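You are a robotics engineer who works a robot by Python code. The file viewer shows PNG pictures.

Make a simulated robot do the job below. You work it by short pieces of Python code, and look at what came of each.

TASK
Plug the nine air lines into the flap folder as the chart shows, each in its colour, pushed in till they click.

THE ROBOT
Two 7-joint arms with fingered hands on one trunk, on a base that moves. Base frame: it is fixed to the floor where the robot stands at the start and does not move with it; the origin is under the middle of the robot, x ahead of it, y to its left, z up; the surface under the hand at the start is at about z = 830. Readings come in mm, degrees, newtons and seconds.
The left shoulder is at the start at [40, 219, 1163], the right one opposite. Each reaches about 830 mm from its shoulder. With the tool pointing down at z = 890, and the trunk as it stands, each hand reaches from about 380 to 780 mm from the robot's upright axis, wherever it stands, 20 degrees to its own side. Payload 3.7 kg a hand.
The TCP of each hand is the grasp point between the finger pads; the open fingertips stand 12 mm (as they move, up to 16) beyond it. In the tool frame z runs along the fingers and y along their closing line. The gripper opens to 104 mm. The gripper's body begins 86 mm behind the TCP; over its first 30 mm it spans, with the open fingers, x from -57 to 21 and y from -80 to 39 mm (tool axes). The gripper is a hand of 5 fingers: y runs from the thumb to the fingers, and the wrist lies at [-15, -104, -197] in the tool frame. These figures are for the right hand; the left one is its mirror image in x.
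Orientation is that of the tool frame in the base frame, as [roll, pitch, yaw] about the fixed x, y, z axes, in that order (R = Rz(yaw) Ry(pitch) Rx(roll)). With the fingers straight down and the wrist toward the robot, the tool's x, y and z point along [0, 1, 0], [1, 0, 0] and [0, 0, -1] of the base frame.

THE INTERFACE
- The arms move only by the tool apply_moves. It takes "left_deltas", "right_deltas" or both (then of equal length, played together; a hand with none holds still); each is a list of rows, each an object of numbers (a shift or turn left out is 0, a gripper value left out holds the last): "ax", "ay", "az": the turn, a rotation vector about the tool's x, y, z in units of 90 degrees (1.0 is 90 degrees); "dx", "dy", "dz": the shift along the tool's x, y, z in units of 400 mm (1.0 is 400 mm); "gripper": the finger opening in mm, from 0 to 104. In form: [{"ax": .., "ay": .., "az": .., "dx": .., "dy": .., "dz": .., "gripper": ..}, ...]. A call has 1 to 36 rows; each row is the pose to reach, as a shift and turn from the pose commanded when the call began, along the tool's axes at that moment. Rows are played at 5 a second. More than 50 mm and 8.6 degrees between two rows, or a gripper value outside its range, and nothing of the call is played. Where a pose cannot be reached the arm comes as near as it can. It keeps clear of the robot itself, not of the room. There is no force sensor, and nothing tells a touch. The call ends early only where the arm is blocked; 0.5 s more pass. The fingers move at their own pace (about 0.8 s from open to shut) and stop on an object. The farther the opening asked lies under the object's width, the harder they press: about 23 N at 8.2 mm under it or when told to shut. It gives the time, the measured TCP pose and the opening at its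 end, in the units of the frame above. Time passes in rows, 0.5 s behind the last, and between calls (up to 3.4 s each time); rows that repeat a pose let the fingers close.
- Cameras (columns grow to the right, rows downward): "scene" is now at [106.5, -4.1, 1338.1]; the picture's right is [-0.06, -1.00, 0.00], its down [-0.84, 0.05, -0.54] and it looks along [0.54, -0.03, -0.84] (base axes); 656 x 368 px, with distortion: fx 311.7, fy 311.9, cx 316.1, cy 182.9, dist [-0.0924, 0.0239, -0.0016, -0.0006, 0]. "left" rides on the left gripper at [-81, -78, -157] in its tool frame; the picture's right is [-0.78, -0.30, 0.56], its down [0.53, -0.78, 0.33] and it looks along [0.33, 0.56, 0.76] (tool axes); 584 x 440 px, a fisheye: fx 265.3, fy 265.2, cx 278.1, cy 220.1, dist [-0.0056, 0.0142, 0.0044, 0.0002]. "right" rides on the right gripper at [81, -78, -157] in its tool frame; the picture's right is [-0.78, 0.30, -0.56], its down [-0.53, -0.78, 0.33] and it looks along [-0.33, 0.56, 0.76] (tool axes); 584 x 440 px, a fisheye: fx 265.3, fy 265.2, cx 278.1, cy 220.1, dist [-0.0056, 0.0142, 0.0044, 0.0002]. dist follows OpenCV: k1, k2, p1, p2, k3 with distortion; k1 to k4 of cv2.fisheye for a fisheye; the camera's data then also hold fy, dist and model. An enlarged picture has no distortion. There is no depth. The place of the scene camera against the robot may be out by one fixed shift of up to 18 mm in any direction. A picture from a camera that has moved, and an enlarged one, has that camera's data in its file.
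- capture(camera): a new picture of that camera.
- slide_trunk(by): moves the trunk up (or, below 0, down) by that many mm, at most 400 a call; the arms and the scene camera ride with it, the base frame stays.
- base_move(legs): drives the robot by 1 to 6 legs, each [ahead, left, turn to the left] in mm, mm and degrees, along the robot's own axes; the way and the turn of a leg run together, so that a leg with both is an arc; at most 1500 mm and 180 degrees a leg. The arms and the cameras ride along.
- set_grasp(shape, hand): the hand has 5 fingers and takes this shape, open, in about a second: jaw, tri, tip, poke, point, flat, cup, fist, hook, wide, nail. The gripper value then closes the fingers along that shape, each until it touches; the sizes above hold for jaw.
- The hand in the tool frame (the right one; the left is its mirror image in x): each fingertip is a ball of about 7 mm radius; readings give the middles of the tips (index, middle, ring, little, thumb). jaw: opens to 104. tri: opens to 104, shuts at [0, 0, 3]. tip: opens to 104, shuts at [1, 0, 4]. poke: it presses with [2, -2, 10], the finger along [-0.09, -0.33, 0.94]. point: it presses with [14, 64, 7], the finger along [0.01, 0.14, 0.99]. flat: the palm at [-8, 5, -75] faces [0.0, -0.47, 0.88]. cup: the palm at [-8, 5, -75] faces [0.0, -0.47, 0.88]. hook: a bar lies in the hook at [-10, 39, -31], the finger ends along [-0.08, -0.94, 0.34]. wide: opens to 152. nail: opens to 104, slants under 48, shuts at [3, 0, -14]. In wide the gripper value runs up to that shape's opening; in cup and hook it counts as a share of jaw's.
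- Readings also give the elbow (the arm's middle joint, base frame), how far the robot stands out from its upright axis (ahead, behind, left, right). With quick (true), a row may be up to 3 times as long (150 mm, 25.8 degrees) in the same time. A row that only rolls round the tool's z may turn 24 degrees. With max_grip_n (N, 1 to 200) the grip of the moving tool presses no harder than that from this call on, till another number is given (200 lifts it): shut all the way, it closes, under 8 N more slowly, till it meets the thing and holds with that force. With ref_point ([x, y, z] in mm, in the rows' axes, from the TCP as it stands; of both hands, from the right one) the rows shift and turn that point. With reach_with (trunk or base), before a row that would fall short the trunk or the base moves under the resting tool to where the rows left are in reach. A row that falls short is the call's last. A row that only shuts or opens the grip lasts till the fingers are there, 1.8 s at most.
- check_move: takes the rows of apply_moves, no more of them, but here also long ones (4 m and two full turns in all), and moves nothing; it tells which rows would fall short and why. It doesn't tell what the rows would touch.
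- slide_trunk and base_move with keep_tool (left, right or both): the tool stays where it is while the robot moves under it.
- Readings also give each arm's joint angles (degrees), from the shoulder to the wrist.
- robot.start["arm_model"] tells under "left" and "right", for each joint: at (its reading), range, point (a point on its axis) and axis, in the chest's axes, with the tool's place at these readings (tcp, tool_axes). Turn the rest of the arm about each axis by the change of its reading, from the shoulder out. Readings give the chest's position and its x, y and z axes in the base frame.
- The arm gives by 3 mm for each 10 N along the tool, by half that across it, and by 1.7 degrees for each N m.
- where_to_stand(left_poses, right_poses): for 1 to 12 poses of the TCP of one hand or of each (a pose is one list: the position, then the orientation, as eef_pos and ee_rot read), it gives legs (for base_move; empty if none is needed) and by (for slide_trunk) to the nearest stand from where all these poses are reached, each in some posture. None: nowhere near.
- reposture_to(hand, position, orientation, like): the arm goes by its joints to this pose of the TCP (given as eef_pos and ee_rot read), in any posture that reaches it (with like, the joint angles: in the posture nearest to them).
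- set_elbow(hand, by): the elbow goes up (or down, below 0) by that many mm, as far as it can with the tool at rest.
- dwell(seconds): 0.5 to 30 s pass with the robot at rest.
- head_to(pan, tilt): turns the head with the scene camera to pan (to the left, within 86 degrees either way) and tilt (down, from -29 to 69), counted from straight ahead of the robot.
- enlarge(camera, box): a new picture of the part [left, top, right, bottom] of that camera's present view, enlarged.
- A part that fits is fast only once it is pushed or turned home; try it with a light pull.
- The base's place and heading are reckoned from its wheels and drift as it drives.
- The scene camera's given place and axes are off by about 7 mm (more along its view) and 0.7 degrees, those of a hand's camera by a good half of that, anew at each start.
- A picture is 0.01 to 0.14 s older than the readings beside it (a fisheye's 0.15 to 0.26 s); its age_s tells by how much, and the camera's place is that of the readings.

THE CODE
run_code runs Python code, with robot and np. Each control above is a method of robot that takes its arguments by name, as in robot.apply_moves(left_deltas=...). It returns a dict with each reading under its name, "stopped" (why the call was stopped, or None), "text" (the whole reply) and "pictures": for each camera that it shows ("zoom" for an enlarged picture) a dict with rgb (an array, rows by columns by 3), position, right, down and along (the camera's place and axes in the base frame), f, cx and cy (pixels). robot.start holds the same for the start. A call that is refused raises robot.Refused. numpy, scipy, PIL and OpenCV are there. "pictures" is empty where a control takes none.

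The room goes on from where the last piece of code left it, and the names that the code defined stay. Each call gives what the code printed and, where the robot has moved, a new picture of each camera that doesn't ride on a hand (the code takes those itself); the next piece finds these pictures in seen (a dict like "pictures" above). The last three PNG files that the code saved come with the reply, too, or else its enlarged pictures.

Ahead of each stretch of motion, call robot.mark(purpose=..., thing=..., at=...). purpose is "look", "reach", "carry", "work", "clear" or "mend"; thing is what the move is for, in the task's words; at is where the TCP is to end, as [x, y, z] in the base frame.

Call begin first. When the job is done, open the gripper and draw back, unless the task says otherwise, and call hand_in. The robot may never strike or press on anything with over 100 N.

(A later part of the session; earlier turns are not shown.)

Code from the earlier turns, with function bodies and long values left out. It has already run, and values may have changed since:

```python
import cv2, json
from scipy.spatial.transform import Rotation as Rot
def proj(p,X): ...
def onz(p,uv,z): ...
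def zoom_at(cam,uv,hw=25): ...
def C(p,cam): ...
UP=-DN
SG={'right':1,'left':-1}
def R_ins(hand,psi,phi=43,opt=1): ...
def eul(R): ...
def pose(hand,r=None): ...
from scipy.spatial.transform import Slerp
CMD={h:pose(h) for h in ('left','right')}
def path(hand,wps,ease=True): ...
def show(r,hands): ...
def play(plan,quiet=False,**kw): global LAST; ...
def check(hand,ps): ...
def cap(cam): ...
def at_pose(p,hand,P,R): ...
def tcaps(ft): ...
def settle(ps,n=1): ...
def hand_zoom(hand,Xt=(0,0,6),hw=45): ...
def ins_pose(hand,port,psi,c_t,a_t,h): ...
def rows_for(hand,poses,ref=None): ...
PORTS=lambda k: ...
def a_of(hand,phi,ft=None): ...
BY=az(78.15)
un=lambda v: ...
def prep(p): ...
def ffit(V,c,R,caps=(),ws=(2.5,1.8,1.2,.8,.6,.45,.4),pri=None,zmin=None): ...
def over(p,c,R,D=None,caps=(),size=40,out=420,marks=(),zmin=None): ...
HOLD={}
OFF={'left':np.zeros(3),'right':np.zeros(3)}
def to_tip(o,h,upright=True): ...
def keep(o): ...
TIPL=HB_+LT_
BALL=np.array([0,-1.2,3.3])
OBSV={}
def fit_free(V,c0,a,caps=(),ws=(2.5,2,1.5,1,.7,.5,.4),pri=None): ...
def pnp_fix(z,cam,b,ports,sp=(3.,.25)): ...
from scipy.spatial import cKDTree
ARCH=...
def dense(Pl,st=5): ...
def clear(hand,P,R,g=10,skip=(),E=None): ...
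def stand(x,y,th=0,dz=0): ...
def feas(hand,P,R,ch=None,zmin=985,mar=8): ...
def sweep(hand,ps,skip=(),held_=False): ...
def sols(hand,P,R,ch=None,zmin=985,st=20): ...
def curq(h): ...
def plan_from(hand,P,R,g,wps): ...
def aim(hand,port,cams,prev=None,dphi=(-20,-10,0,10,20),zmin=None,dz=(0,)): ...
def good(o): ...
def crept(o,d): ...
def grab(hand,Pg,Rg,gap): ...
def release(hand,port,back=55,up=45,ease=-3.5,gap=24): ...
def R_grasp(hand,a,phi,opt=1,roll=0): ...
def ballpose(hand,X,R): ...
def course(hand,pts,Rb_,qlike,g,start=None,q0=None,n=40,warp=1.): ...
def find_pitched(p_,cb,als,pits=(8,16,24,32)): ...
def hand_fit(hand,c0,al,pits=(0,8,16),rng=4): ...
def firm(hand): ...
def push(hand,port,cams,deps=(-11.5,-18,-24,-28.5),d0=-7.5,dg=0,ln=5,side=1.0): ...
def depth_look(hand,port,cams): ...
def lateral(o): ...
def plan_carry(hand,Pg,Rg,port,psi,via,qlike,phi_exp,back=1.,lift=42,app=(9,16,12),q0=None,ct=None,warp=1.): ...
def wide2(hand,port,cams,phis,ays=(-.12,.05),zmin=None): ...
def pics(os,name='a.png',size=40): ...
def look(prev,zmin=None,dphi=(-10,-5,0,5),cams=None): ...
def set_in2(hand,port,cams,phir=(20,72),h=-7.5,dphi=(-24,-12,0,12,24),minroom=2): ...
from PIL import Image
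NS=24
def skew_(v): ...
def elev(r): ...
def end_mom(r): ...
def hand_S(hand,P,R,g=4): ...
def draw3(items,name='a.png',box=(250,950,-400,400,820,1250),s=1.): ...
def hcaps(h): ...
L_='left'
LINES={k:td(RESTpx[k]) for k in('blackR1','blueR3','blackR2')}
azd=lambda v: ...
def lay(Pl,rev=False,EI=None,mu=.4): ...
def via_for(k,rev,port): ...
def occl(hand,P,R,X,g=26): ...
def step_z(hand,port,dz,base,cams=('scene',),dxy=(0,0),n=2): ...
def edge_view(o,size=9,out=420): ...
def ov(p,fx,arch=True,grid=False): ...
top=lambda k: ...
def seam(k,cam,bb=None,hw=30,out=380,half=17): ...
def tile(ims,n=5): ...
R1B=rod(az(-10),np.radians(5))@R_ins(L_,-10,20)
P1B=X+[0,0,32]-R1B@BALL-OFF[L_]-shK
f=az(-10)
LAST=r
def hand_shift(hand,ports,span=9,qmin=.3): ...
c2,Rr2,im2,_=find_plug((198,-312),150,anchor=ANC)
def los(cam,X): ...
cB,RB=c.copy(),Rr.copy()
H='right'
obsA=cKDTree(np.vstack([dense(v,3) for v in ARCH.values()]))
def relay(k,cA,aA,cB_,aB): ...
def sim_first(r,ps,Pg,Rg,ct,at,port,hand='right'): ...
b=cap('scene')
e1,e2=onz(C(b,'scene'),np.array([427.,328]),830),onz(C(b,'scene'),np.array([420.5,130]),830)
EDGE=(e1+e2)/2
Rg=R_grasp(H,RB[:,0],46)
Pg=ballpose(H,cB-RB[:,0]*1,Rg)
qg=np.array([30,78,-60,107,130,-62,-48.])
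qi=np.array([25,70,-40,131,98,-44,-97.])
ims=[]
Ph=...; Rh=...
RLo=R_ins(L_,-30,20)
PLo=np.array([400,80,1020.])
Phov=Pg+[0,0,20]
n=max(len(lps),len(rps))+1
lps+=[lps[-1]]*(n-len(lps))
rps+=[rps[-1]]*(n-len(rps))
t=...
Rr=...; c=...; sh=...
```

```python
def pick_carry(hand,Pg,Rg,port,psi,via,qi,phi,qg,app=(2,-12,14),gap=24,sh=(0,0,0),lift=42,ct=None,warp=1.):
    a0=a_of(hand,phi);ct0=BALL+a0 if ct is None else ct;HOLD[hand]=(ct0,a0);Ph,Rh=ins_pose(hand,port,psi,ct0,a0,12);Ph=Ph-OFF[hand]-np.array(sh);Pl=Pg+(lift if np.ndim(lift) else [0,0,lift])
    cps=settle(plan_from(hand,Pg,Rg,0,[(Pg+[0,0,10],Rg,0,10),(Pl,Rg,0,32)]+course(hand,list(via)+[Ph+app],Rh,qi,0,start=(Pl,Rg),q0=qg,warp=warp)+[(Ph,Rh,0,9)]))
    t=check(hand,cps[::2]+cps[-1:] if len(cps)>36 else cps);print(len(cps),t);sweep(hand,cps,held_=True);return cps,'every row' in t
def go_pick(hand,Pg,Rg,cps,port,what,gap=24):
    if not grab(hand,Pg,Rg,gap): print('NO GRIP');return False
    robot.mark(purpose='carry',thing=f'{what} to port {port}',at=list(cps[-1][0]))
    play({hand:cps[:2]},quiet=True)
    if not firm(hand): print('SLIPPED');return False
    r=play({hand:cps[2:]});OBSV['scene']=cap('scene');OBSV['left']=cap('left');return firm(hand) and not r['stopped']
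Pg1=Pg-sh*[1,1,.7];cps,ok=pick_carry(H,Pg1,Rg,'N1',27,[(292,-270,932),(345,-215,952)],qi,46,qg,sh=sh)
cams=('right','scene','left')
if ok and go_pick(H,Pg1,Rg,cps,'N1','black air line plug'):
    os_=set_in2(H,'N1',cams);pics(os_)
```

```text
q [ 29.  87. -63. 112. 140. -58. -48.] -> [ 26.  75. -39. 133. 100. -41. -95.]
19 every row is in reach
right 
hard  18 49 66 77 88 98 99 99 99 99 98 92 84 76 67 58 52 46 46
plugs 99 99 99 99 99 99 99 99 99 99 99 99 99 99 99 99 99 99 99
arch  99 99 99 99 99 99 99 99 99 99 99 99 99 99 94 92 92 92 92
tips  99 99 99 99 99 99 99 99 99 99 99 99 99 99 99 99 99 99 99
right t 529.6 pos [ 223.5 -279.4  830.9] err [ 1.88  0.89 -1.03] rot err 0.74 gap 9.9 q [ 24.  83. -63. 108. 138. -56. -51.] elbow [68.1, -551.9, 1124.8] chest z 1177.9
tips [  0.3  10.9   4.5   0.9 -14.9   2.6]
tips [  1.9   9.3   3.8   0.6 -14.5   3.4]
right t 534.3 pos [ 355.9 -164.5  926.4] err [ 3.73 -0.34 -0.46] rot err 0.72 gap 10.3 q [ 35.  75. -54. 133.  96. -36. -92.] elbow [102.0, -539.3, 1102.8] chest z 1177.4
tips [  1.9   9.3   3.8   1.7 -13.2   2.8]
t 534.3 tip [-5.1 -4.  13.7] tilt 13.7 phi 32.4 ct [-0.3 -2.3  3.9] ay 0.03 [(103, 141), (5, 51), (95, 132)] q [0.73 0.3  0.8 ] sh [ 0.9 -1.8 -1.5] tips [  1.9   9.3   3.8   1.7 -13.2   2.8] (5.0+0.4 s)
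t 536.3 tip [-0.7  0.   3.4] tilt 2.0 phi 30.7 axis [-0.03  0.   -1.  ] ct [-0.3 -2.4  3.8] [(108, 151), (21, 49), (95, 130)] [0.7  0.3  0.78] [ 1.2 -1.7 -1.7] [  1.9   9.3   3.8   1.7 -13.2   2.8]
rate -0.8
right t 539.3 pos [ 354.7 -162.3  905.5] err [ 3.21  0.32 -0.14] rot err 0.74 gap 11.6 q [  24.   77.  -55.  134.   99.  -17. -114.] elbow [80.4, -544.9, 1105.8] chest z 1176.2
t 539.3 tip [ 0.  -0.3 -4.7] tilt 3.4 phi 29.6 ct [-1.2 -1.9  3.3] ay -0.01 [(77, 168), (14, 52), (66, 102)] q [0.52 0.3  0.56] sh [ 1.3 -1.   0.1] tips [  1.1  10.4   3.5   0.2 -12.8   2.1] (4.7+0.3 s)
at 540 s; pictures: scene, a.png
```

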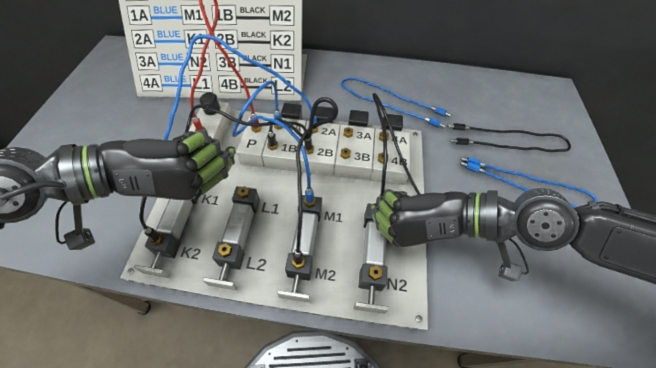

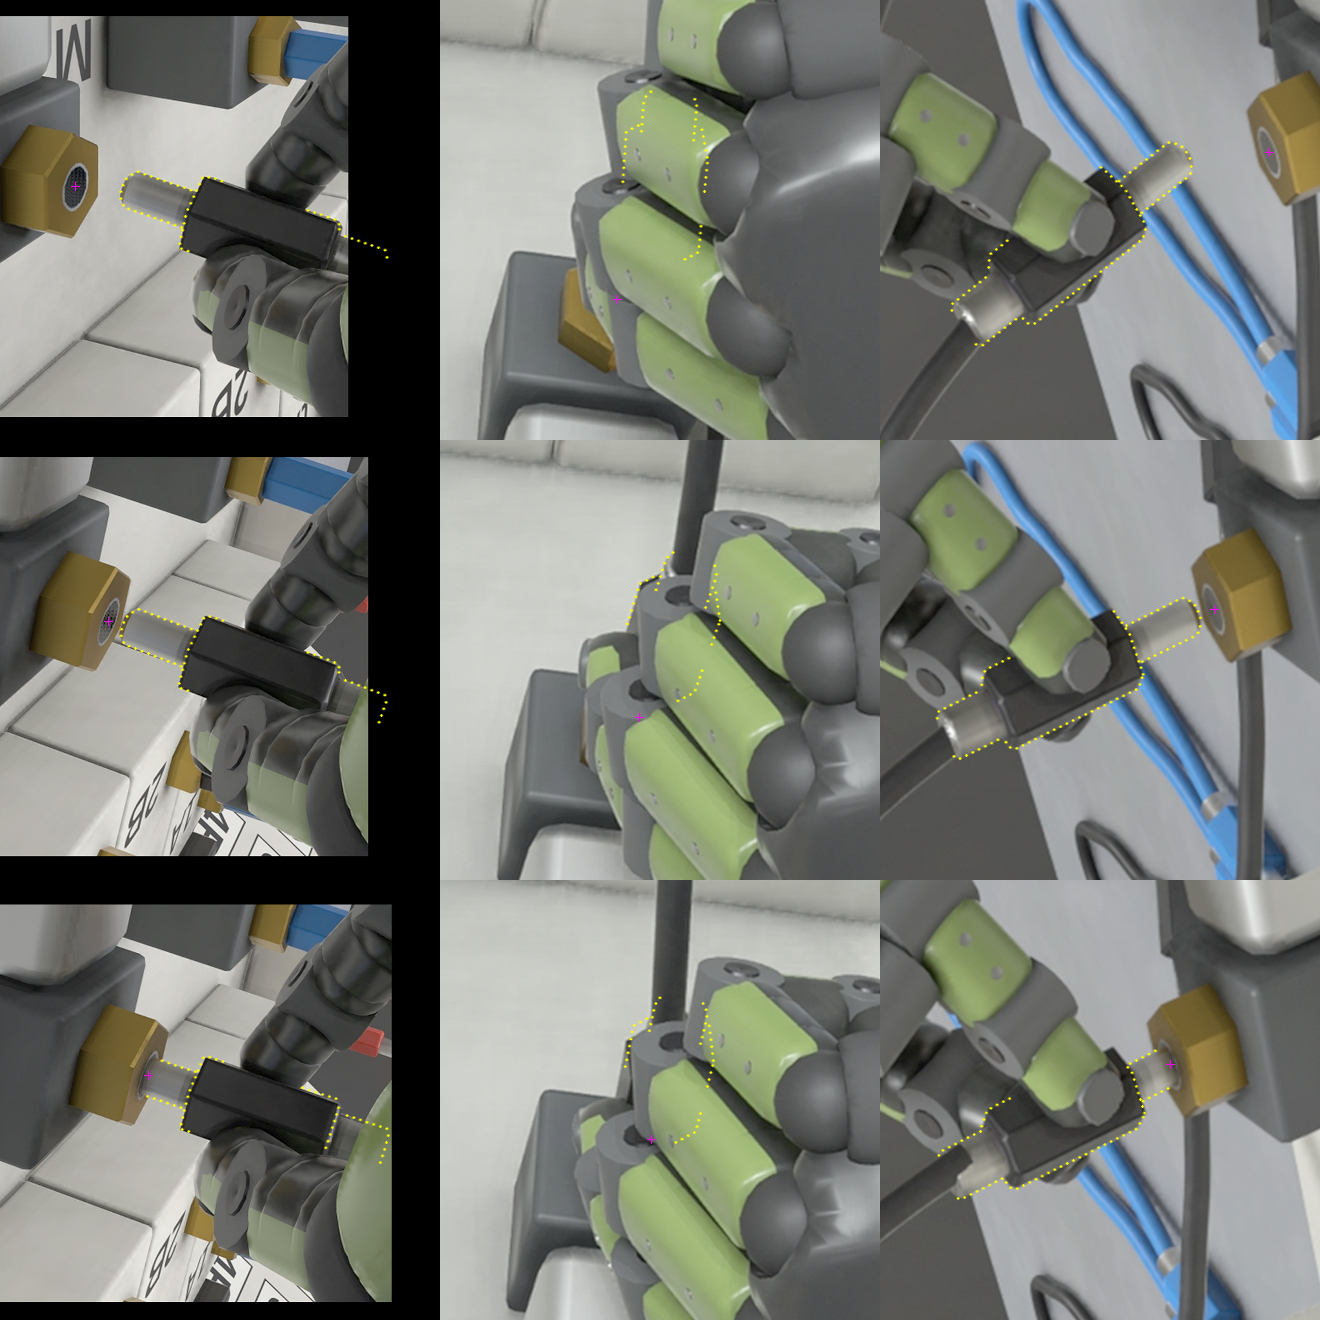

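```python
cams=('right','left');o=os_[-1];print(clear(H,CMD[H][0]+OFF[H]-[0,0,12],CMD[H][1]),lateral(o))
o8=push(H,'N1',cams,deps=(-11.5,-17,-21.5,-25),ln=4,side=.8);pics([o8],size=32)
```

```text
(np.float64(16.813159942626953), np.float64(99.17179852799259), np.float64(98.40387742863415), 0) [-0.72 -1.    0.  ]
right t 541.6 pos [ 354.8 -162.5  894.2] err [2.89 0.96 5.98] rot err 0.84 gap 10.2 q [  17.   76.  -51.  130.  116.  -18. -132.] elbow [74.8, -543.1, 1090.3] chest z 1176.2
depth -13.7 axis [-0.02 -0.02 -1.  ] [(63, 108), (49, 71)] q [0.48 0.42] tips [  1.7   8.7   4.1  -2.7 -11.7   1.3] along [6.0, 1.8] phi 31
at 542 s; pictures: scene, a.png
```

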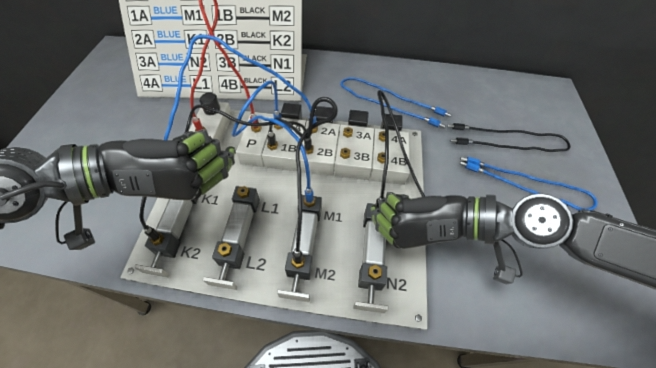

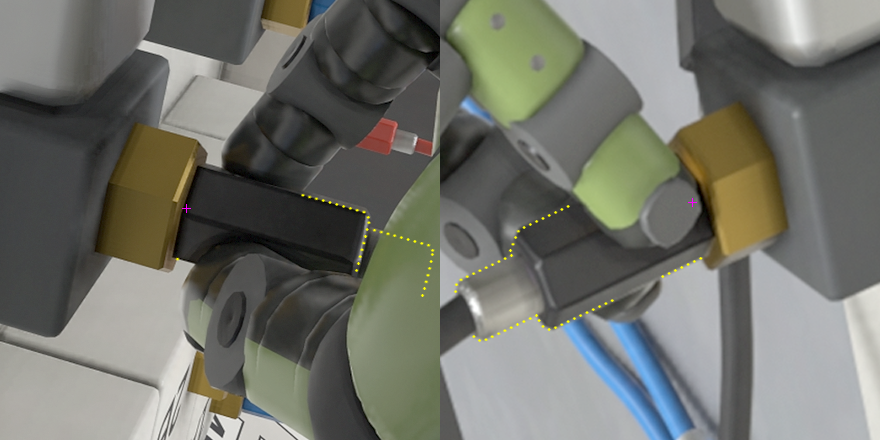

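```python
base=np.array([3.3,0,-.5])
def light_pull(hand,port,cams,base,extra=3.):
    P,R=CMD[hand];give=(pose(hand)[0]-P-base)[2];up=give+extra;robot.mark(purpose='work',thing=f'air line plug in port {port}, light pull',at=list(P+[0,0,up]))
    play({hand:[(P+[0,0,up*.6],R,0),(P+[0,0,up],R,0)]},quiet=True);print('pull: give',(pose(hand)[0]-CMD[hand][0]-base).round(1),end=' ');return depth_look(hand,port,cams)
o9=light_pull(H,'N1',cams,base,3.5);Image.fromarray(np.hstack([edge_view(o8,12,600),edge_view(o9,12,600)])).save('a.png')
Image.fromarray(cv2.resize(cap('right')['rgb'],(1168,880),interpolation=cv2.INTER_CUBIC)).save('b.png')
```

```text
pull: give [-0.  -0.  -0.9] depth -13.8 axis [-0.04  0.01 -1.  ] [(73, 119), (64, 82)] q [0.5  0.46] tips [  1.7   8.7   4.1   1.2 -13.1   1.6] along [3.7, 2.3] phi 31
at 543 s; pictures: scene, a.png, b.png
```

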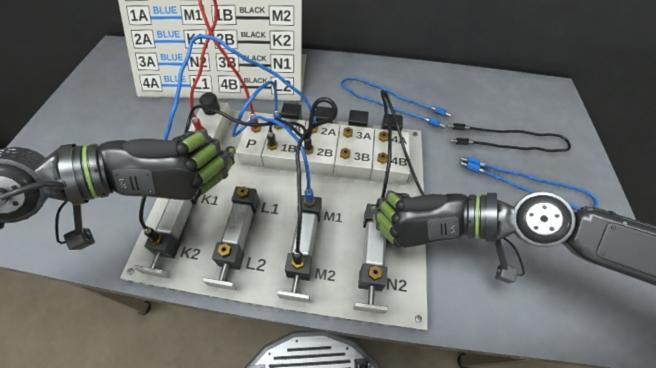

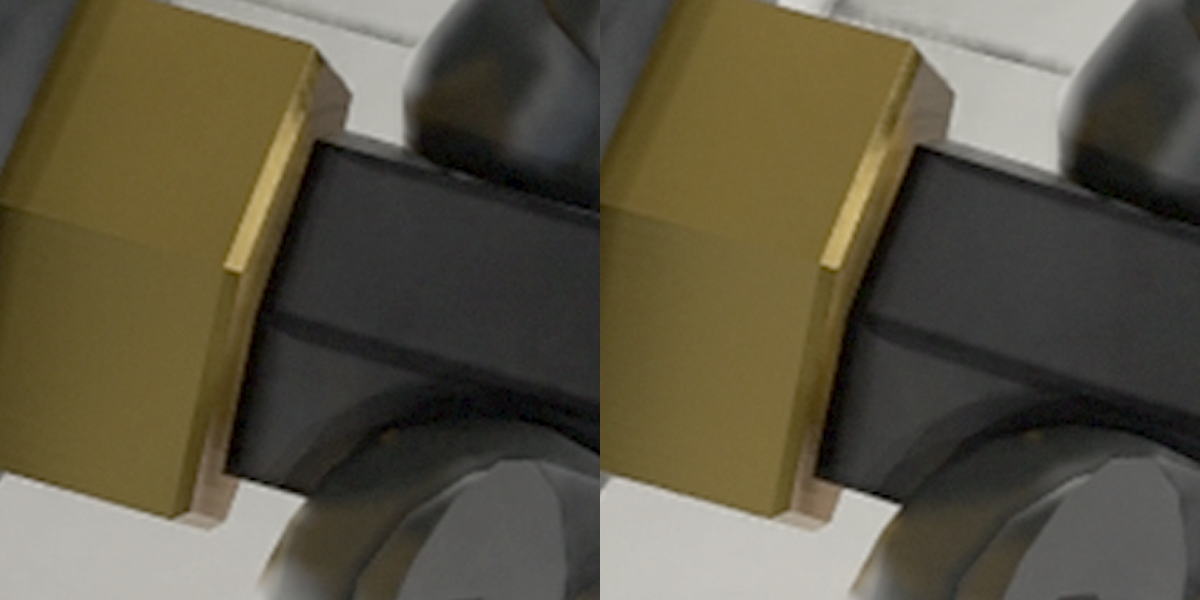

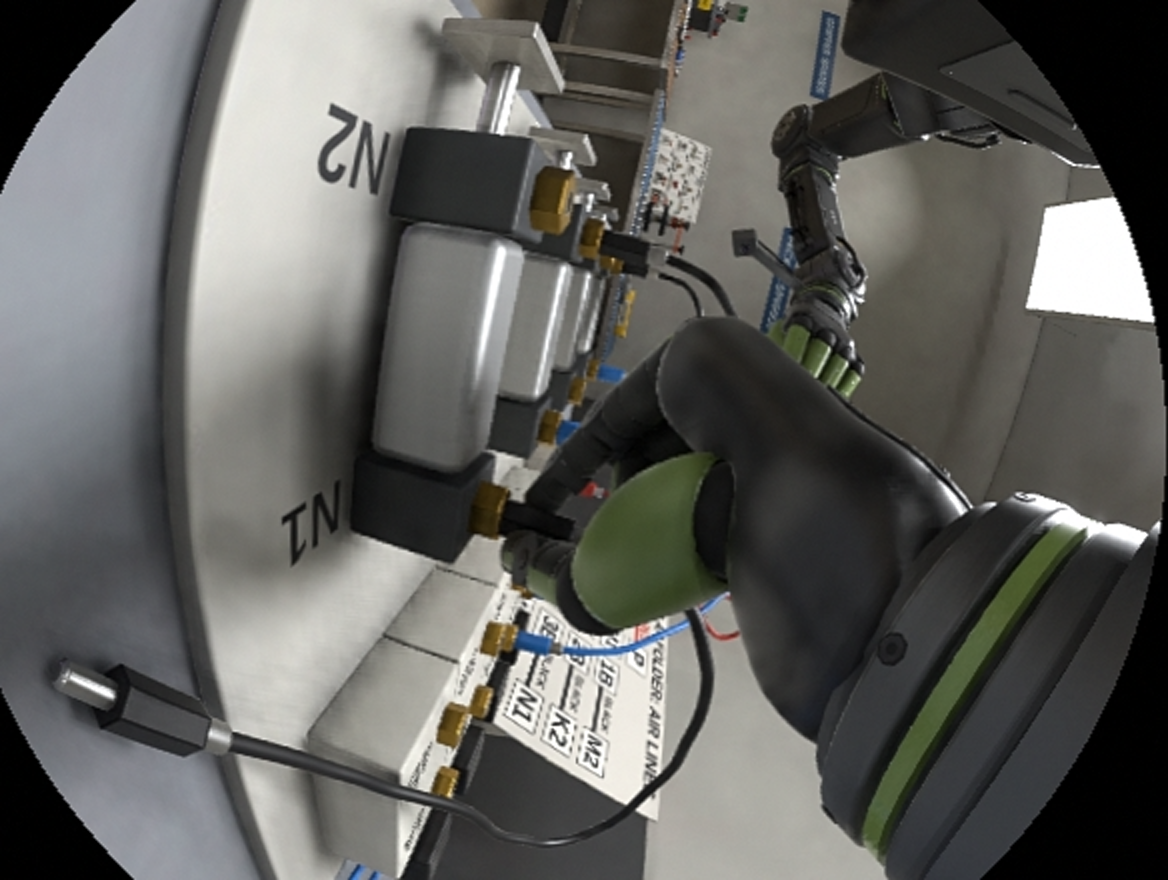

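```python
P,R=CMD[H];Pw=P+OFF[H]+o9['sh'];brr=C(at_pose(cap('right'),H,Pw,R),H);c0=onz(brr,np.array([158,710])/2,834);tip0=onz(brr,np.array([60,672])/2,827);al0=azd(tip0-c0);print(c0,tip0,al0)
ph=prep(C(at_pose(hand_zoom(H,R.T@(c0-Pw),55),H,Pw,R),H));cF,RF,im=find_pitched(ph,c0,(al0-10,al0,al0+10),pits=(6,12,18));Image.fromarray(im).save('a.png');print('from plate edge',(cF-EDGE)@-BY)
Rg=R_grasp(H,RF[:,0],45);Pg=ballpose(H,cF-RF[:,0]*1,Rg);print(clear(H,Pg,Rg,24));sols(H,Pg,Rg,st=20);print(curq(H))
for psi in(30,60):
    Rh=R_ins(H,psi,45);Ph=ballpose(H,PORTS('3B')+[0,0,39],Rh);print(psi);sols(H,Ph,Rh,st=30)
```

```text
[ 348.85 -282.1   834.  ] [ 324.96 -294.39  827.  ] -152.77715032876492
[ 348.4 -283.6  834. ] [  16.2   18.3 -154.2] [(137, 162)]
[ 349.3 -283.2  833.8] [  18.4   15.6 -154.8] [(117, 156)]
[ 351.5 -282.6  832.9] [  13.7   11.6 -155.7] [(103, 149)]
from plate edge 26.234668096324402
(np.float64(19.348926544189453), np.float64(165.88673436474338), np.float64(172.0662365412953), 0)
   [  51.   46.  -60.   81.  104. -106.  -74.] [ 222. -459. 1037.]
   [ 69.  49. -89.  81. 118. -93. -79.] [ 242. -470. 1096.]
   [  87.   46. -118.   81.  134.  -82.  -87.] [ 266. -460. 1154.]
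   [ 51.  46. -60.  81. -76. 106. 106.] [ 222. -459. 1037.]
   [ 69.  49. -89.  81. -62.  93. 101.] [ 242. -470. 1096.]
   [  87.   46. -118.   81.  -46.   82.   93.] [ 266. -460. 1154.]
[  18.3   76.1  -51.3  130.6  114.1  -17.8 -128.6]
30
   [  56.   53.  -65.  106.  103.  -46. -101.] [ 212. -483. 1067.]
   [  94.   53. -115.  106.  139.  -24. -123.] [ 242. -483. 1182.]
   [ 56.  53. -65. 106. -77.  46.  79.] [ 212. -483. 1067.]
   [  94.   53. -115.  106.  -41.   24.   57.] [ 242. -483. 1182.]
60
   [  45.   30.  -32.   83.  100.  -95. -128.] [ 245. -390.  989.]
   [  62.   42.  -65.   83.  123.  -76. -136.] [ 258. -443. 1069.]
   [  88.   44. -107.   83.  151.  -62. -152.] [ 278. -448. 1164.]
   [ 45.  30. -32.  83. -80.  95.  52.] [ 245. -390.  989.]
   [ 62.  42. -65.  83. -57.  76.  44.] [ 258. -443. 1069.]
   [  88.   44. -107.   83.  -29.   62.   28.] [ 278. -448. 1164.]
at 543 s; pictures: a.png
```

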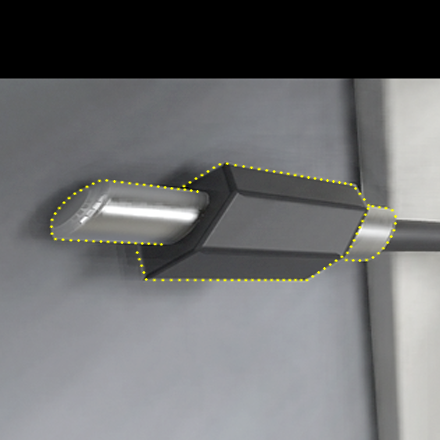

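```python
def tube_now(line,rev,port,cF,RF,cps,Pg0,Rg0,phi,mu=.3):
    a0=a_of(H,phi);r=sim_first(lay(LINES[line],rev,None,mu),cps,Pg0,Rg0,BALL+a0,a0,port);X0=r.X[25].copy()
    for t in np.linspace(.2,1,5): r.step(pin_=[(25,X0+(cF-X0)*t)],n=8)
    r.step(pin_=[(25,cF),(26,cF+RF[:,0]*25.5)],n=25);print('model',elev(r),r.X[::3].round().astype(int).tolist());return r
Rg0=R_grasp(H,RB[:,0],46);rN=tube_now('blackR2',0,'N1',cF,RF,cps,Pg1,Rg0,46);ARCH['N1']=rN.X[:21].copy()
b=cap('scene');im=cv2.resize(b['rgb'][60:260,330:530],(800,800),interpolation=cv2.INTER_CUBIC)
for u_ in proj(C(b,'scene'),dense(rN.X,8)): cv2.circle(im,tuple(np.round((u_+.5-[330,60])*4).astype(int)),2,(255,255,0),-1)
Image.fromarray(im).save('a.png')
qg=np.array([60,48,-75,81,111,-99,-76.])
ps=release(H,'N1',back=30,up=16,ease=-1,gap=24);e=ps[-1];Phov=Pg+[0,0,20]
ps+=plan_from(H,e[0],e[1],24,course(H,[(325,-235,925),Phov+[-4,-4,28]],Rg,qg,24,start=(e[0],e[1]))+[(Phov,Rg,24,16)]);ps=settle(ps);t=check(H,ps);print(len(ps),t);sweep(H,ps)
```

```text
mu 0.3 hinge 29 side -39 far plug [ 296. -291.  827.] az -160 pitch 5 v from plate edge 44 apex [ 539. -224.  892.]
model az -151 pitch 15 [[358, -162, 920], [392, -165, 966], [452, -162, 969], [510, -153, 952], [558, -155, 921], [522, -190, 888], [467, -213, 877], [417, -242, 856], [367, -272, 839]]
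q [  26.   85.  -63.  136.  137.  -14. -150.] -> [  62.   52.  -72.   87.  114. -103.  -71.]
19 every row is in reach
right 
hard  22 22 31 40 49 58 67 74 79 81 82 81 80 77 68 58 46 37 37
plugs 15 15 24 38 41 47 53 59 64 67 69 66 60 55 54 57 57 56 56
arch  21 21 28 42 45 50 56 62 66 63 56 50 47 47 49 49 42 31 31
tips  21 21 20 29 32 38 46 54 62 68 74 80 86 93 99 99 96 94 94
at 543 s; pictures: scene, a.png
```

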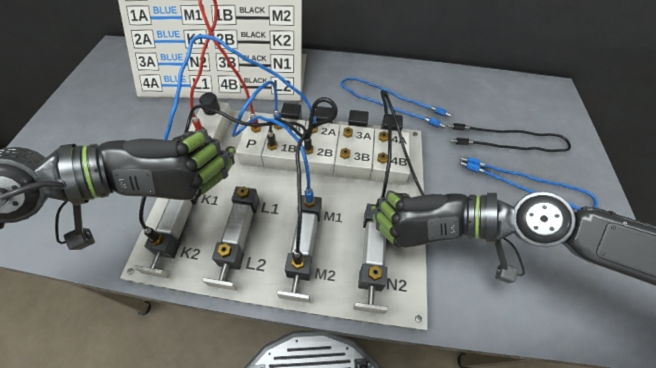

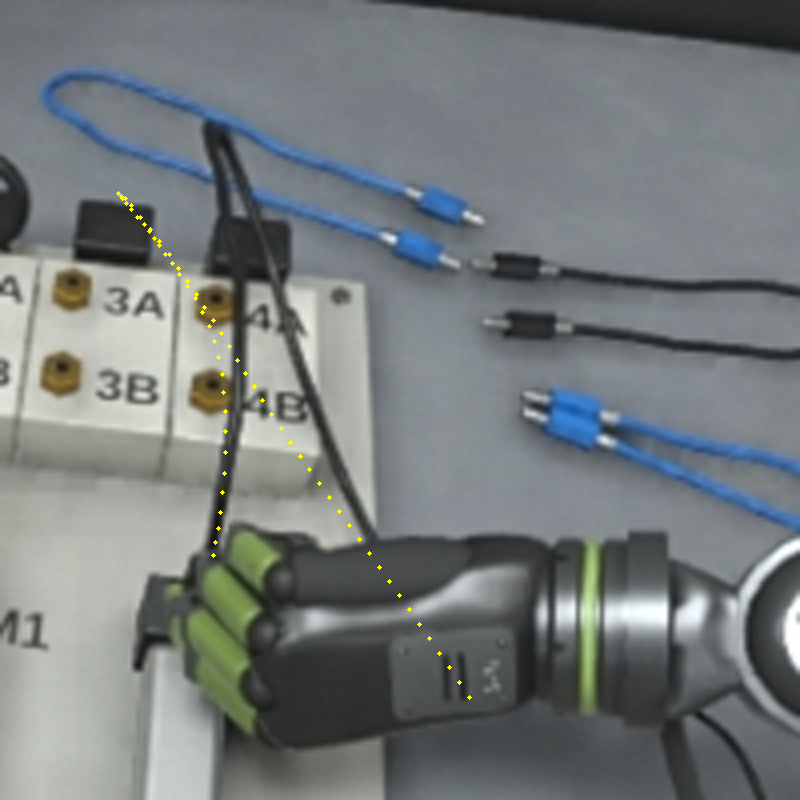

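```python
robot.mark(purpose='clear',thing='air line plug in port N1',at=list(ps[3][0]));play({H:ps[:4]},quiet=True)
robot.mark(purpose='reach',thing='black air line 3B-N1, second plug',at=list(Pg));play({H:ps[4:]})
sh=hand_shift(H,('N2','M2','N1','M1'),span=10)
def hover_fit(hand,c0,R0_,sh,anchor=None):
    P,R=CMD[hand];P=P+OFF[hand]+sh;ft=np.array(LAST[hand+'_fingertips']);caps=[(P+R@a,P+R@b_,r_) for a,b_,r_ in tcaps(ft)];V=[prep(C(at_pose(hand_zoom(hand,R.T@(c0-P),45),hand,P,R),hand))]
    if anchor: b=cap('scene');V.append(prep(pnp_fix(zoom_at('scene',proj(C(b,'scene'),c0),40),'scene',b,anchor)))
    pri=lambda c_,R_:np.array([(c_[2]-max(826.6-TIPL*R_[2,0],830.1+12.9*abs(R_[2,0])))/.8])
    res=sorted([ffit(V,c0+R0_[:,0]*i+un(R0_[:,1]*[1,1,0])*j,R0_,caps,ws=(2.5,1.8,1.2,.7),pri=pri) for i in(-4,0,4) for j in(-4,0,4)],key=lambda x:-x[2])
    c,Rr,s_,cost=max([fit_free(V,c,Rr[:,0],caps,ws=(1.2,.8,.5,.4),pri=pri) for c,Rr,_,_ in res[:3]],key=lambda x:x[2]);print('plug',c.round(1),eul(Rr).round(1),cost,'tips',ft[[0,4]].ravel())
    Image.fromarray(np.hstack([over(v,c,Rr,caps=caps,out=480,size=40) for v in V])).save('a.png');return c,Rr
c,Rr=hover_fit(H,cF,RF,sh,('N2','3A','3B','L2'))
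```

```text
right t 548.7 pos [ 350.2 -283.3  855.3] err [ 1.94  1.08 -0.31] rot err 0.43 gap 26.9 q [  53.   48.  -61.   84.  107. -106.  -72.] elbow [222.0, -463.7, 1048.2] chest z 1176.2
[('N2', 0.62, [0.1, -1.6, -2.5]), ('M2', 0.5, [0.5, -0.9, -2.5]), ('M1', 0.4, [0.1, -1.2, -2.7])] -> [ 0.2 -1.3 -2.4]
scene tied to ['N2', '3A', '3B', 'L2'] [-0.62  0.17 -0.17 -0.02 -0.07 -0.02]
plug [ 350.  -282.2  834. ] [  11.6   18.8 -154.9] [(159, 203), (60, 103)] tips [ -0.9  18.2   3.7   0.9 -20.5   3.2]
at 549 s; pictures: scene, a.png
```

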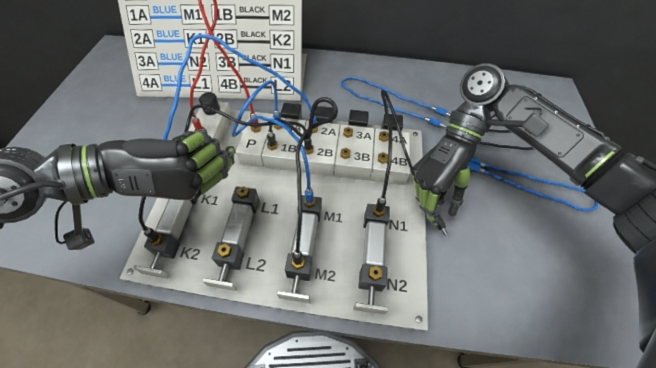

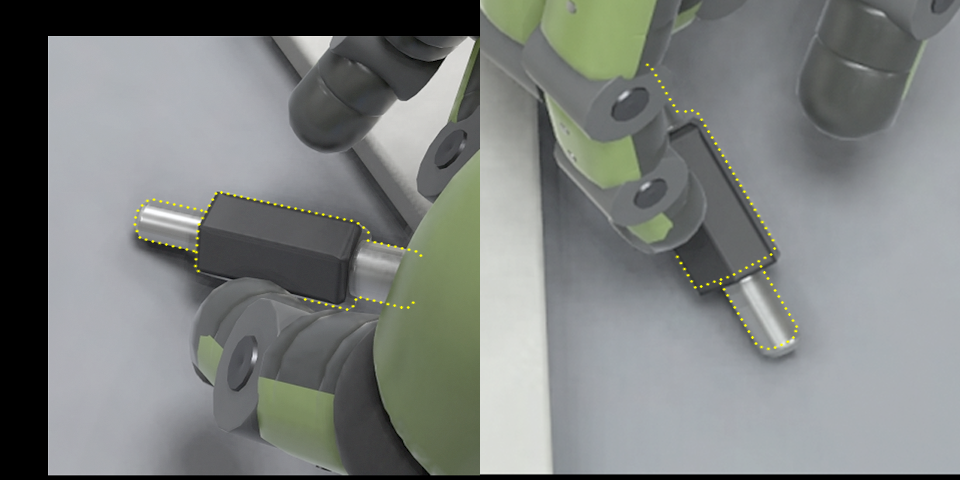

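```python
def sim_second(r,ps,Pg,Rg,port,hand='right',verbose=True):
    r=r.copy();Rrel=Rg.T@r.Rs[-1];xt=Rg.T@(r.X[NS]-Pg-OFF[hand]);prev=(Pg,Rg);hm=[]
    for P,R,g in ps:
        sl=Slerp([0,1],Rot.from_matrix([prev[1],R]))
        for t in(.34,.67,1):
            P_=prev[0]+(P-prev[0])*t+OFF[hand];R_=sl(t).as_matrix();r.obs=(obsA,hand_S(hand,P_,R_,12));r.step(hold=(P_+R_@xt,R_@Rrel),n=3)
        prev=(P,R);hm.append(int(-SG[hand]*(end_mom(r)[0]@R[:,1])/-1000))
    r.step(hold=(P_+R_@xt,R_@Rrel),n=25);Mt,pull,tw,F=end_mom(r);f_=un(R[:,2]*[1,1,0]);Rh=r.Rs[-1].copy();r.obs=obsA
    for z_ in(25,13): r.step(hold=(PORTS(port)+[0,0,z_+22.5],Rh),n=15)
    print('   hinge %d side %d apex'%(pull@f_/1000,pull@np.cross(UP,f_)/1000),r.X[12].round(),'on the way',hm);return r
Rg=R_grasp(H,Rr[:,0],45);Pg1=ballpose(H,c-Rr[:,0]*2,Rg)-sh;NA=ARCH.pop('N1');qi=np.array([60,46,-65,92,115,-64,-122.]);it=[]
for psi,col in((35,(255,0,0)),(55,(0,150,0))):
    cps,ok=pick_carry(H,Pg1,Rg,'3B',psi,[(385,-255,935),(450,-185,972)],qi,45,qg,sh=sh,ct=BALL+a_of(H,45)*2,app=(-4,-14,14));rr=sim_second(rN,cps,Pg1+sh,Rg,'3B');it.append((rr.X,col,2))
draw3(it,box=(150,750,-450,200,820,1200),s=1.2);print(los(CMD[L_][0]+CMD[L_][1]@np.array([-81,-78,-157.]),PORTS('3B')+[0,0,8]))
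```

```text
q [  62.   51.  -72.   85.  114. -102.  -71.] -> [  57.   54.  -62.  104.  111.  -53. -108.]
15 every row is in reach
right 
hard  30 47 66 83 90 98 99 99 94 85 72 59 53 47 47
plugs 55 55 57 66 71 73 78 84 89 88 82 75 67 60 60
arch  99 99 99 99 99 99 86 73 62 53 44 39 36 35 35
tips  99 99 99 99 99 99 99 99 99 99 92 73 66 59 59
   hinge -7 side 18 apex [ 385.   -9. 1086.] on the way [3, 7, 12, 16, 18, 19, 18, 12, 6, 2, 2, 0, -5, -7, -7]
q [  62.   51.  -72.   85.  114. -102.  -71.] -> [  62.   47.  -64.   89.  123.  -72. -131.]
16 every row is in reach
right 
hard  30 46 64 82 89 94 97 99 96 91 82 71 60 53 47 47
plugs 55 55 56 64 72 74 77 82 87 90 87 80 76 74 66 66
arch  99 99 99 99 99 99 93 81 71 62 54 49 49 48 48 48
tips  99 99 99 99 99 99 99 99 99 99 99 92 76 69 62 62
   hinge 0 side 19 apex [ 380.   -1. 1078.] on the way [3, 7, 12, 15, 18, 20, 21, 16, 12, 9, 7, 9, 4, 2, 0, 0]
46
at 549 s; pictures: scene, a.png
```

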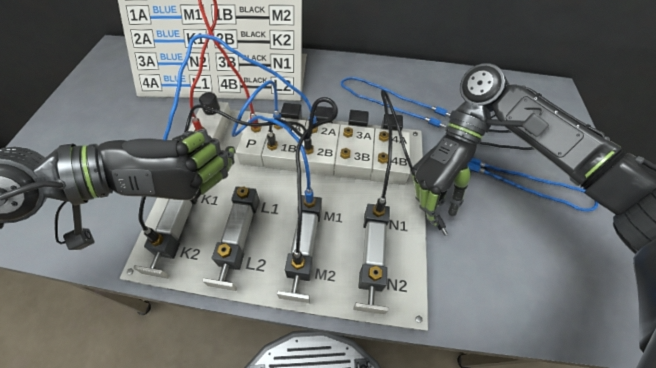

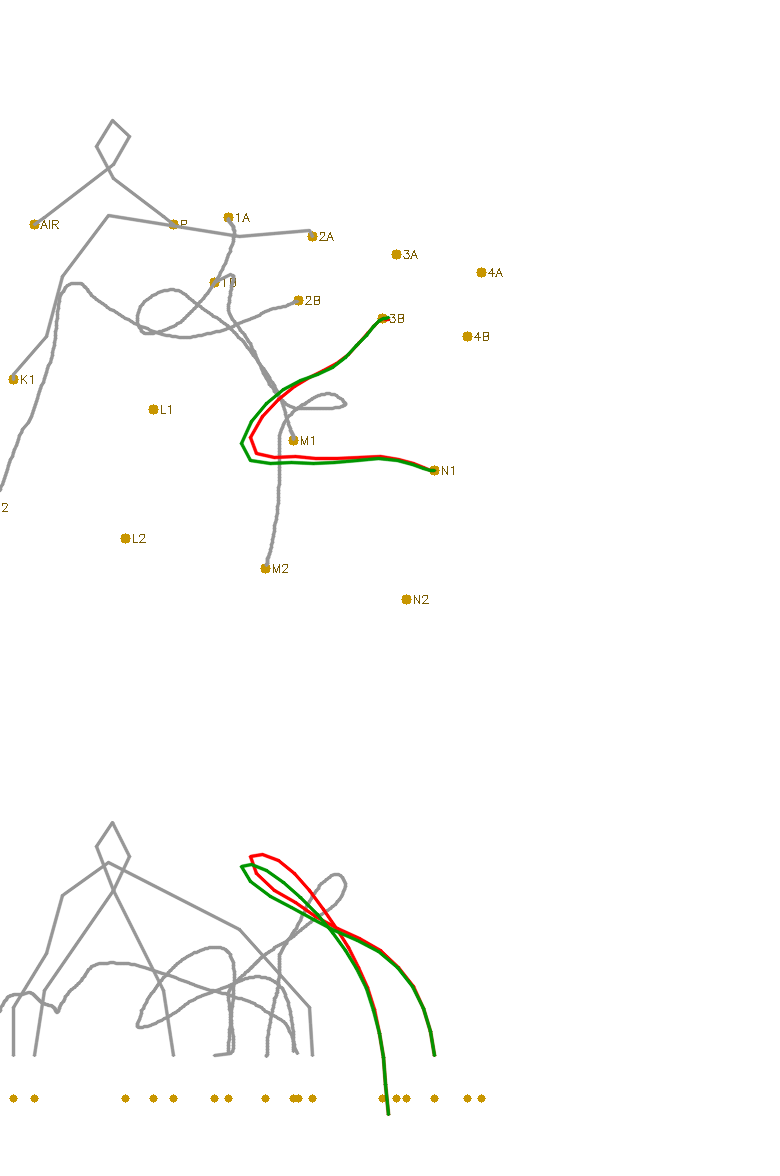

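```python
cps,ok=pick_carry(H,Pg1,Rg,'3B',40,[(385,-255,935),(450,-185,972)],qi,45,qg,sh=sh,ct=BALL+a_of(H,45)*2,app=(-4,-14,14));cams=('right','left')
robot.mark(purpose='reach',thing='black air line 3B-N1, second plug',at=list(Pg1))
if ok and go_pick(H,Pg1,Rg,cps,'3B','black air line plug'):
    os_=set_in2(H,'3B',cams);pics(os_)
```

```text
q [  62.   51.  -72.   85.  114. -102.  -71.] -> [  58.   53.  -62.  101.  115.  -57. -115.]
15 every row is in reach
right 
hard  30 47 67 83 91 97 99 99 94 85 72 60 53 47 47
plugs 55 55 57 67 71 74 79 84 89 88 81 75 69 62 62
arch  99 99 99 99 99 99 87 74 63 53 46 41 40 38 38
tips  99 99 99 99 99 99 99 99 99 99 93 74 67 60 60
right t 551.1 pos [ 353.  -281.3  837.8] err [ 2.51  0.   -0.5 ] rot err 0.61 gap 10.5 q [  52.   47.  -61.   82.  105. -104.  -73.] elbow [226.6, -461.0, 1041.9] chest z 1176.2
tips [  0.3   9.    3.5   0.4 -13.2   2.2]
tips [  0.7   9.6   4.2  -1.1 -13.5   2.1]
right t 556.2 pos [ 483.8 -122.4  928. ] err [ 3.92 -1.15 -0.5 ] rot err 0.61 gap 8.6 q [  44.   43.  -43.   99.  101.  -67. -110.] elbow [215.3, -446.9, 1014.2] chest z 1176.9
tips [  2.2   8.9   3.8  -2.5 -13.1   1.5]
at 556 s; pictures: scene
```

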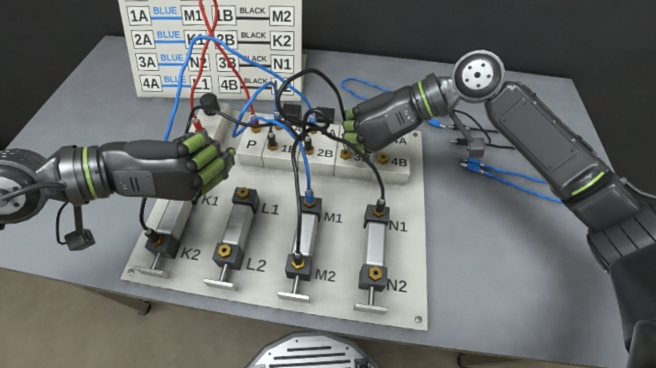

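```python
o=wide2(H,'3B',cams,phis=(25,33,41,49,57),ays=(-.1,.1,.25));pics([o])
```

```text
t 556.2 tip [ 7.7 -4.2 12. ] uv 8.3 -2.5 tilt 10.9 phi 46.3 axis [ 0.14 -0.13 -0.98] ct [ 0.3 -2.7  6.5] [(128, 166), (90, 118)] [0.7  0.82] [ 1.7 -2.2 -2.4] [  2.2   8.9   3.8  -2.5 -13.1   1.5]
at 556 s; pictures: a.png
```

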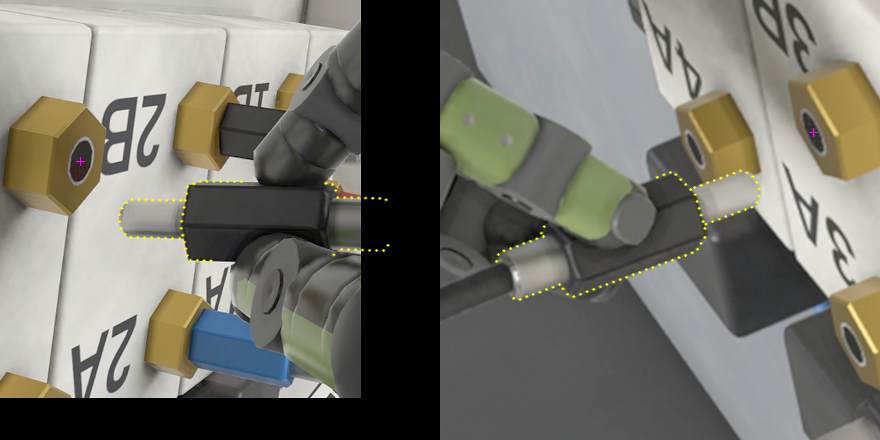

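```python
def set_from(o,cams,h=-7.5,minroom=2):
    hand,port=o['hand'],o['port'];out=[];rate=0.
    for k in range(3):
        keep(o);Pa,Ra=to_tip(crept(o,rate*.9),3.5);cl=clear(hand,Pa+OFF[hand]+o['sh']-[0,0,16],Ra)
        if cl[0]<minroom or cl[1]<0: print('NOT LANDED, room',cl);return out
        r=play({hand:settle(path(hand,[(Pa,Ra,0,8)]))},quiet=True)
        if r['stopped'] or np.linalg.norm(pose(hand)[0]-Pa)>8: print('NOT LANDED, short');show(r,[hand]);return out
        o2=look(o,dphi=np.array([-8,-4,0,4])+rate*1.4,cams=cams);out.append(o2)
        if not good(o2): print('NOT LANDED');return out
        rate=np.clip((o2['phi']-o['phi'])/(o2['t']-o['t']),-8,8);o=o2
        if np.linalg.norm(o2['tip'][:2])<5 and -o2['Rr'][2,0]>.985: break
    else: print('NOT LANDED, restless');return out
    keep(o2);d=rate*1.0;o3=crept(o2,d if abs(d)>1.2 else 0);print('rate %.1f'%rate)
    Pa,Ra=to_tip(o3,min(o2['tip'][2],3.),upright=False);Pb=to_tip(o3,h,upright=False)[0];e=np.linalg.norm((Pa-CMD[hand][0])[:2])
    play({hand:[(Pa,Ra,0)]*(2 if e>1.5 else 1)+[(Pa+(Pb-Pa)*t,Ra,0) for t in(.3,.65,1)]});out.append(aim(hand,port,cams,prev=o2,zmin=PORTS(port)[2],dz=(0,3.5,7)));return out
os_=set_from(o,cams);pics(os_)
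```

```text
t 557.0 tip [-0.1 -1.8  5.5] tilt 0.7 phi 46.6 axis [-0.    0.01 -1.  ] ct [ 1.3 -3.8  4. ] [(129, 168), (72, 115)] [0.76 0.85] [ 2.7 -1.7 -1.4] [  2.2   8.9   3.8  -2.5 -13.1   1.5]
rate 0.4
right t 559.8 pos [ 480.3 -119.4  909.8] err [ 3.61 -0.    1.71] rot err 0.66 gap 8.6 q [  40.   41.  -40.   92.  110.  -69. -115.] elbow [211.1, -437.0, 995.8] chest z 1178.1
t 559.8 tip [-0.  -0.  -4.6] tilt 1.3 phi 46.5 ct [ 0.7 -4.   3. ] ay -0.21 [(112, 139), (73, 88)] q [0.6  0.67] sh [ 2.1 -0.7  0.5] tips [  2.2   8.9   3.8  -4.5 -12.7   2.5] (3.9+0.3 s)
at 560 s; pictures: scene, a.png
```

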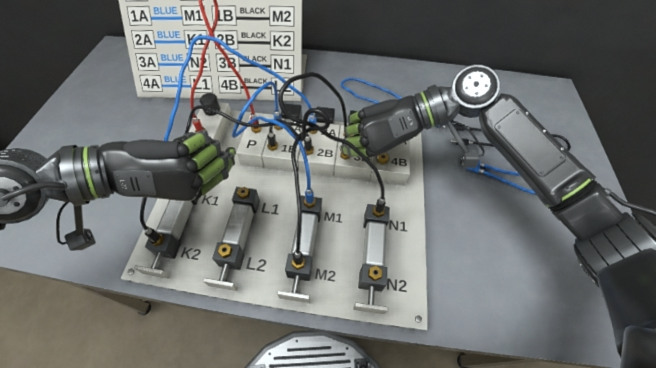

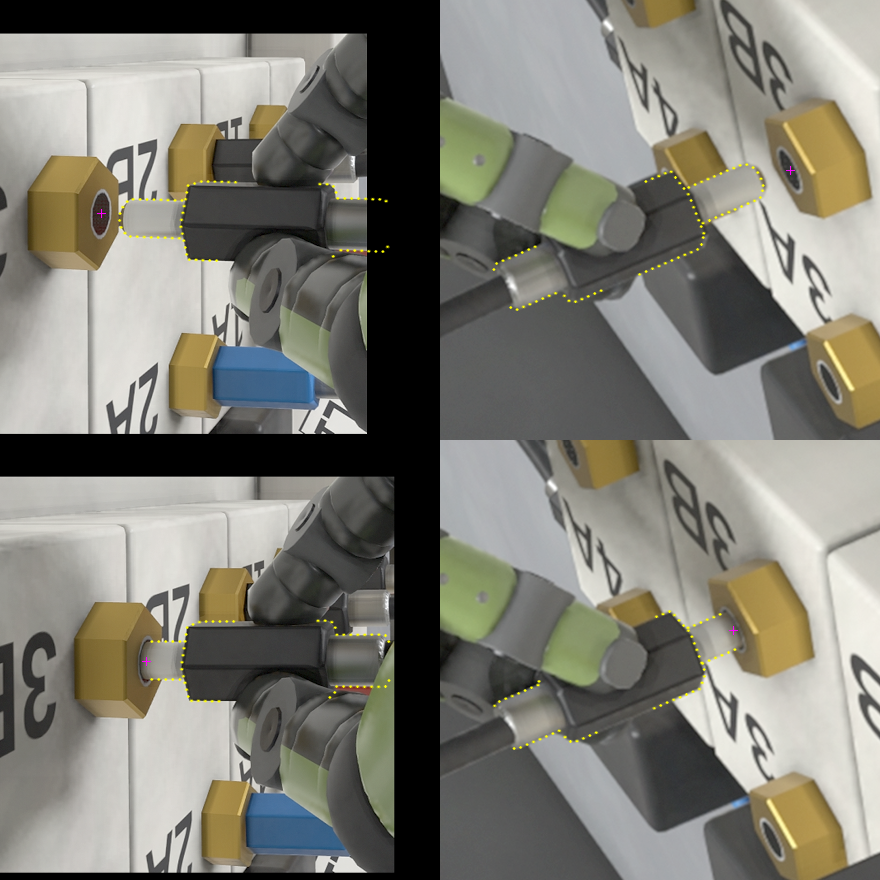

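```python
print(clear(H,CMD[H][0]+OFF[H]-[0,0,12],CMD[H][1]),lateral(os_[-1]))
o8=push(H,'3B',cams,deps=(-11.5,-17,-22,-26.5),ln=3,side=.6);pics([o8],size=32)
```

```text
(np.float64(17.381759643554688), np.float64(55.50854078819812), np.float64(63.71254204740646), 0) [ 0.53 -0.39  0.  ]
right t 561.0 pos [ 477.3 -121.4  895.7] err [ 0.15 -1.48  6.5 ] rot err 0.81 gap 8.6 q [  39.   40.  -41.   88.  113.  -70. -118.] elbow [205.4, -432.3, 990.8] chest z 1177.0
depth -10.4 axis [ 0.03 -0.03 -1.  ] [(75, 149), (56, 84)] q [0.42 0.53] tips [ 1.8  9.   2.6 -7.7 -9.4  0.9] along [1.3, -1.0] phi 47
at 561 s; pictures: scene, a.png
```

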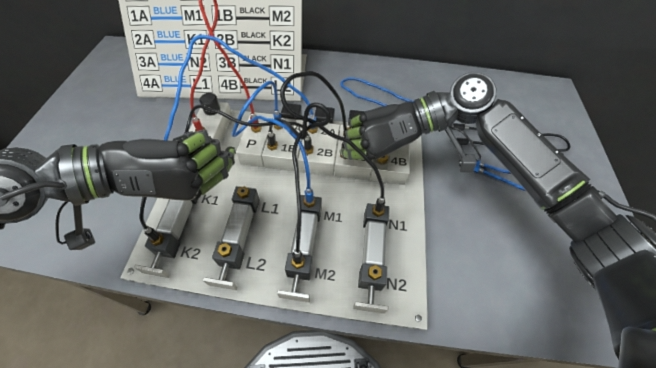

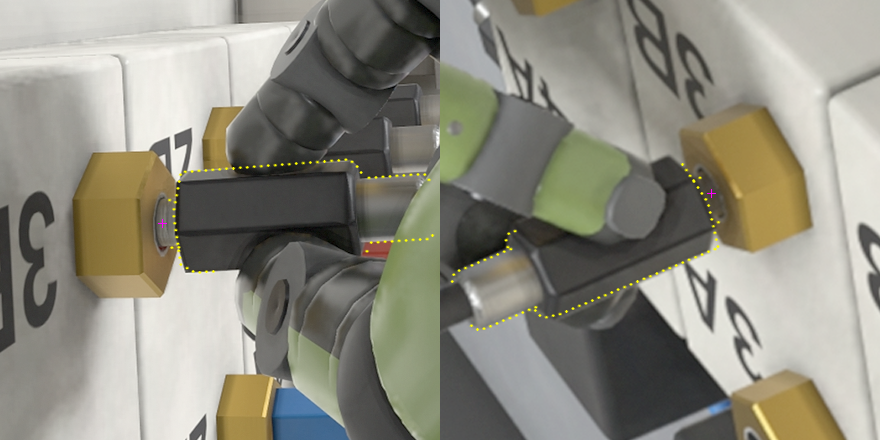

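```python
o9=push(H,'3B',cams,deps=(-29.5,-32.5),d0=-26.5,ln=2,side=1.0);pics([o9],size=32)
```

```text
right t 561.7 pos [ 478.9 -123.   894.6] err [ 1.13 -2.33 11.36] rot err 1.23 gap 8.6 q [  39.   39.  -40.   86.  114.  -70. -119.] elbow [206.8, -432.6, 988.4] chest z 1177.0
depth -13.8 axis [ 0.03 -0.01 -1.  ] [(65, 131), (49, 73)] q [0.45 0.46] tips [ 1.   9.3  3.7 -9.9 -9.5  0.1] along [3.1, -0.9] phi 48
at 562 s; pictures: scene, a.png
```

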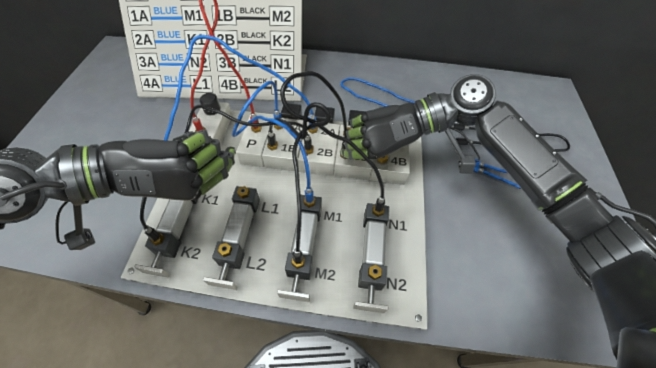

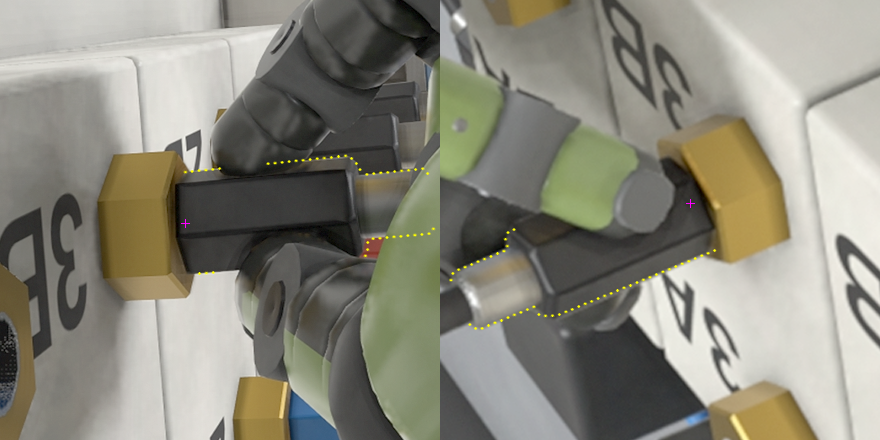

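```python
o10=light_pull(H,'3B',cams,np.array([3.8,-.8,-.3]),3.0);Image.fromarray(np.hstack([edge_view(o9,12,600),edge_view(o10,12,600)])).save('a.png')
Image.fromarray(cv2.resize(cap('left')['rgb'],(1168,880),interpolation=cv2.INTER_CUBIC)).save('b.png')
```

```text
pull: give [-0.6 -0.8 -0.4] depth -13.7 axis [ 0.01 -0.01 -1.  ] [(76, 124), (55, 79)] q [0.46 0.48] tips [  1.    9.3   3.7  -8.7 -10.    0.8] along [1.1, -1.6] phi 48
at 563 s; pictures: scene, a.png, b.png
```

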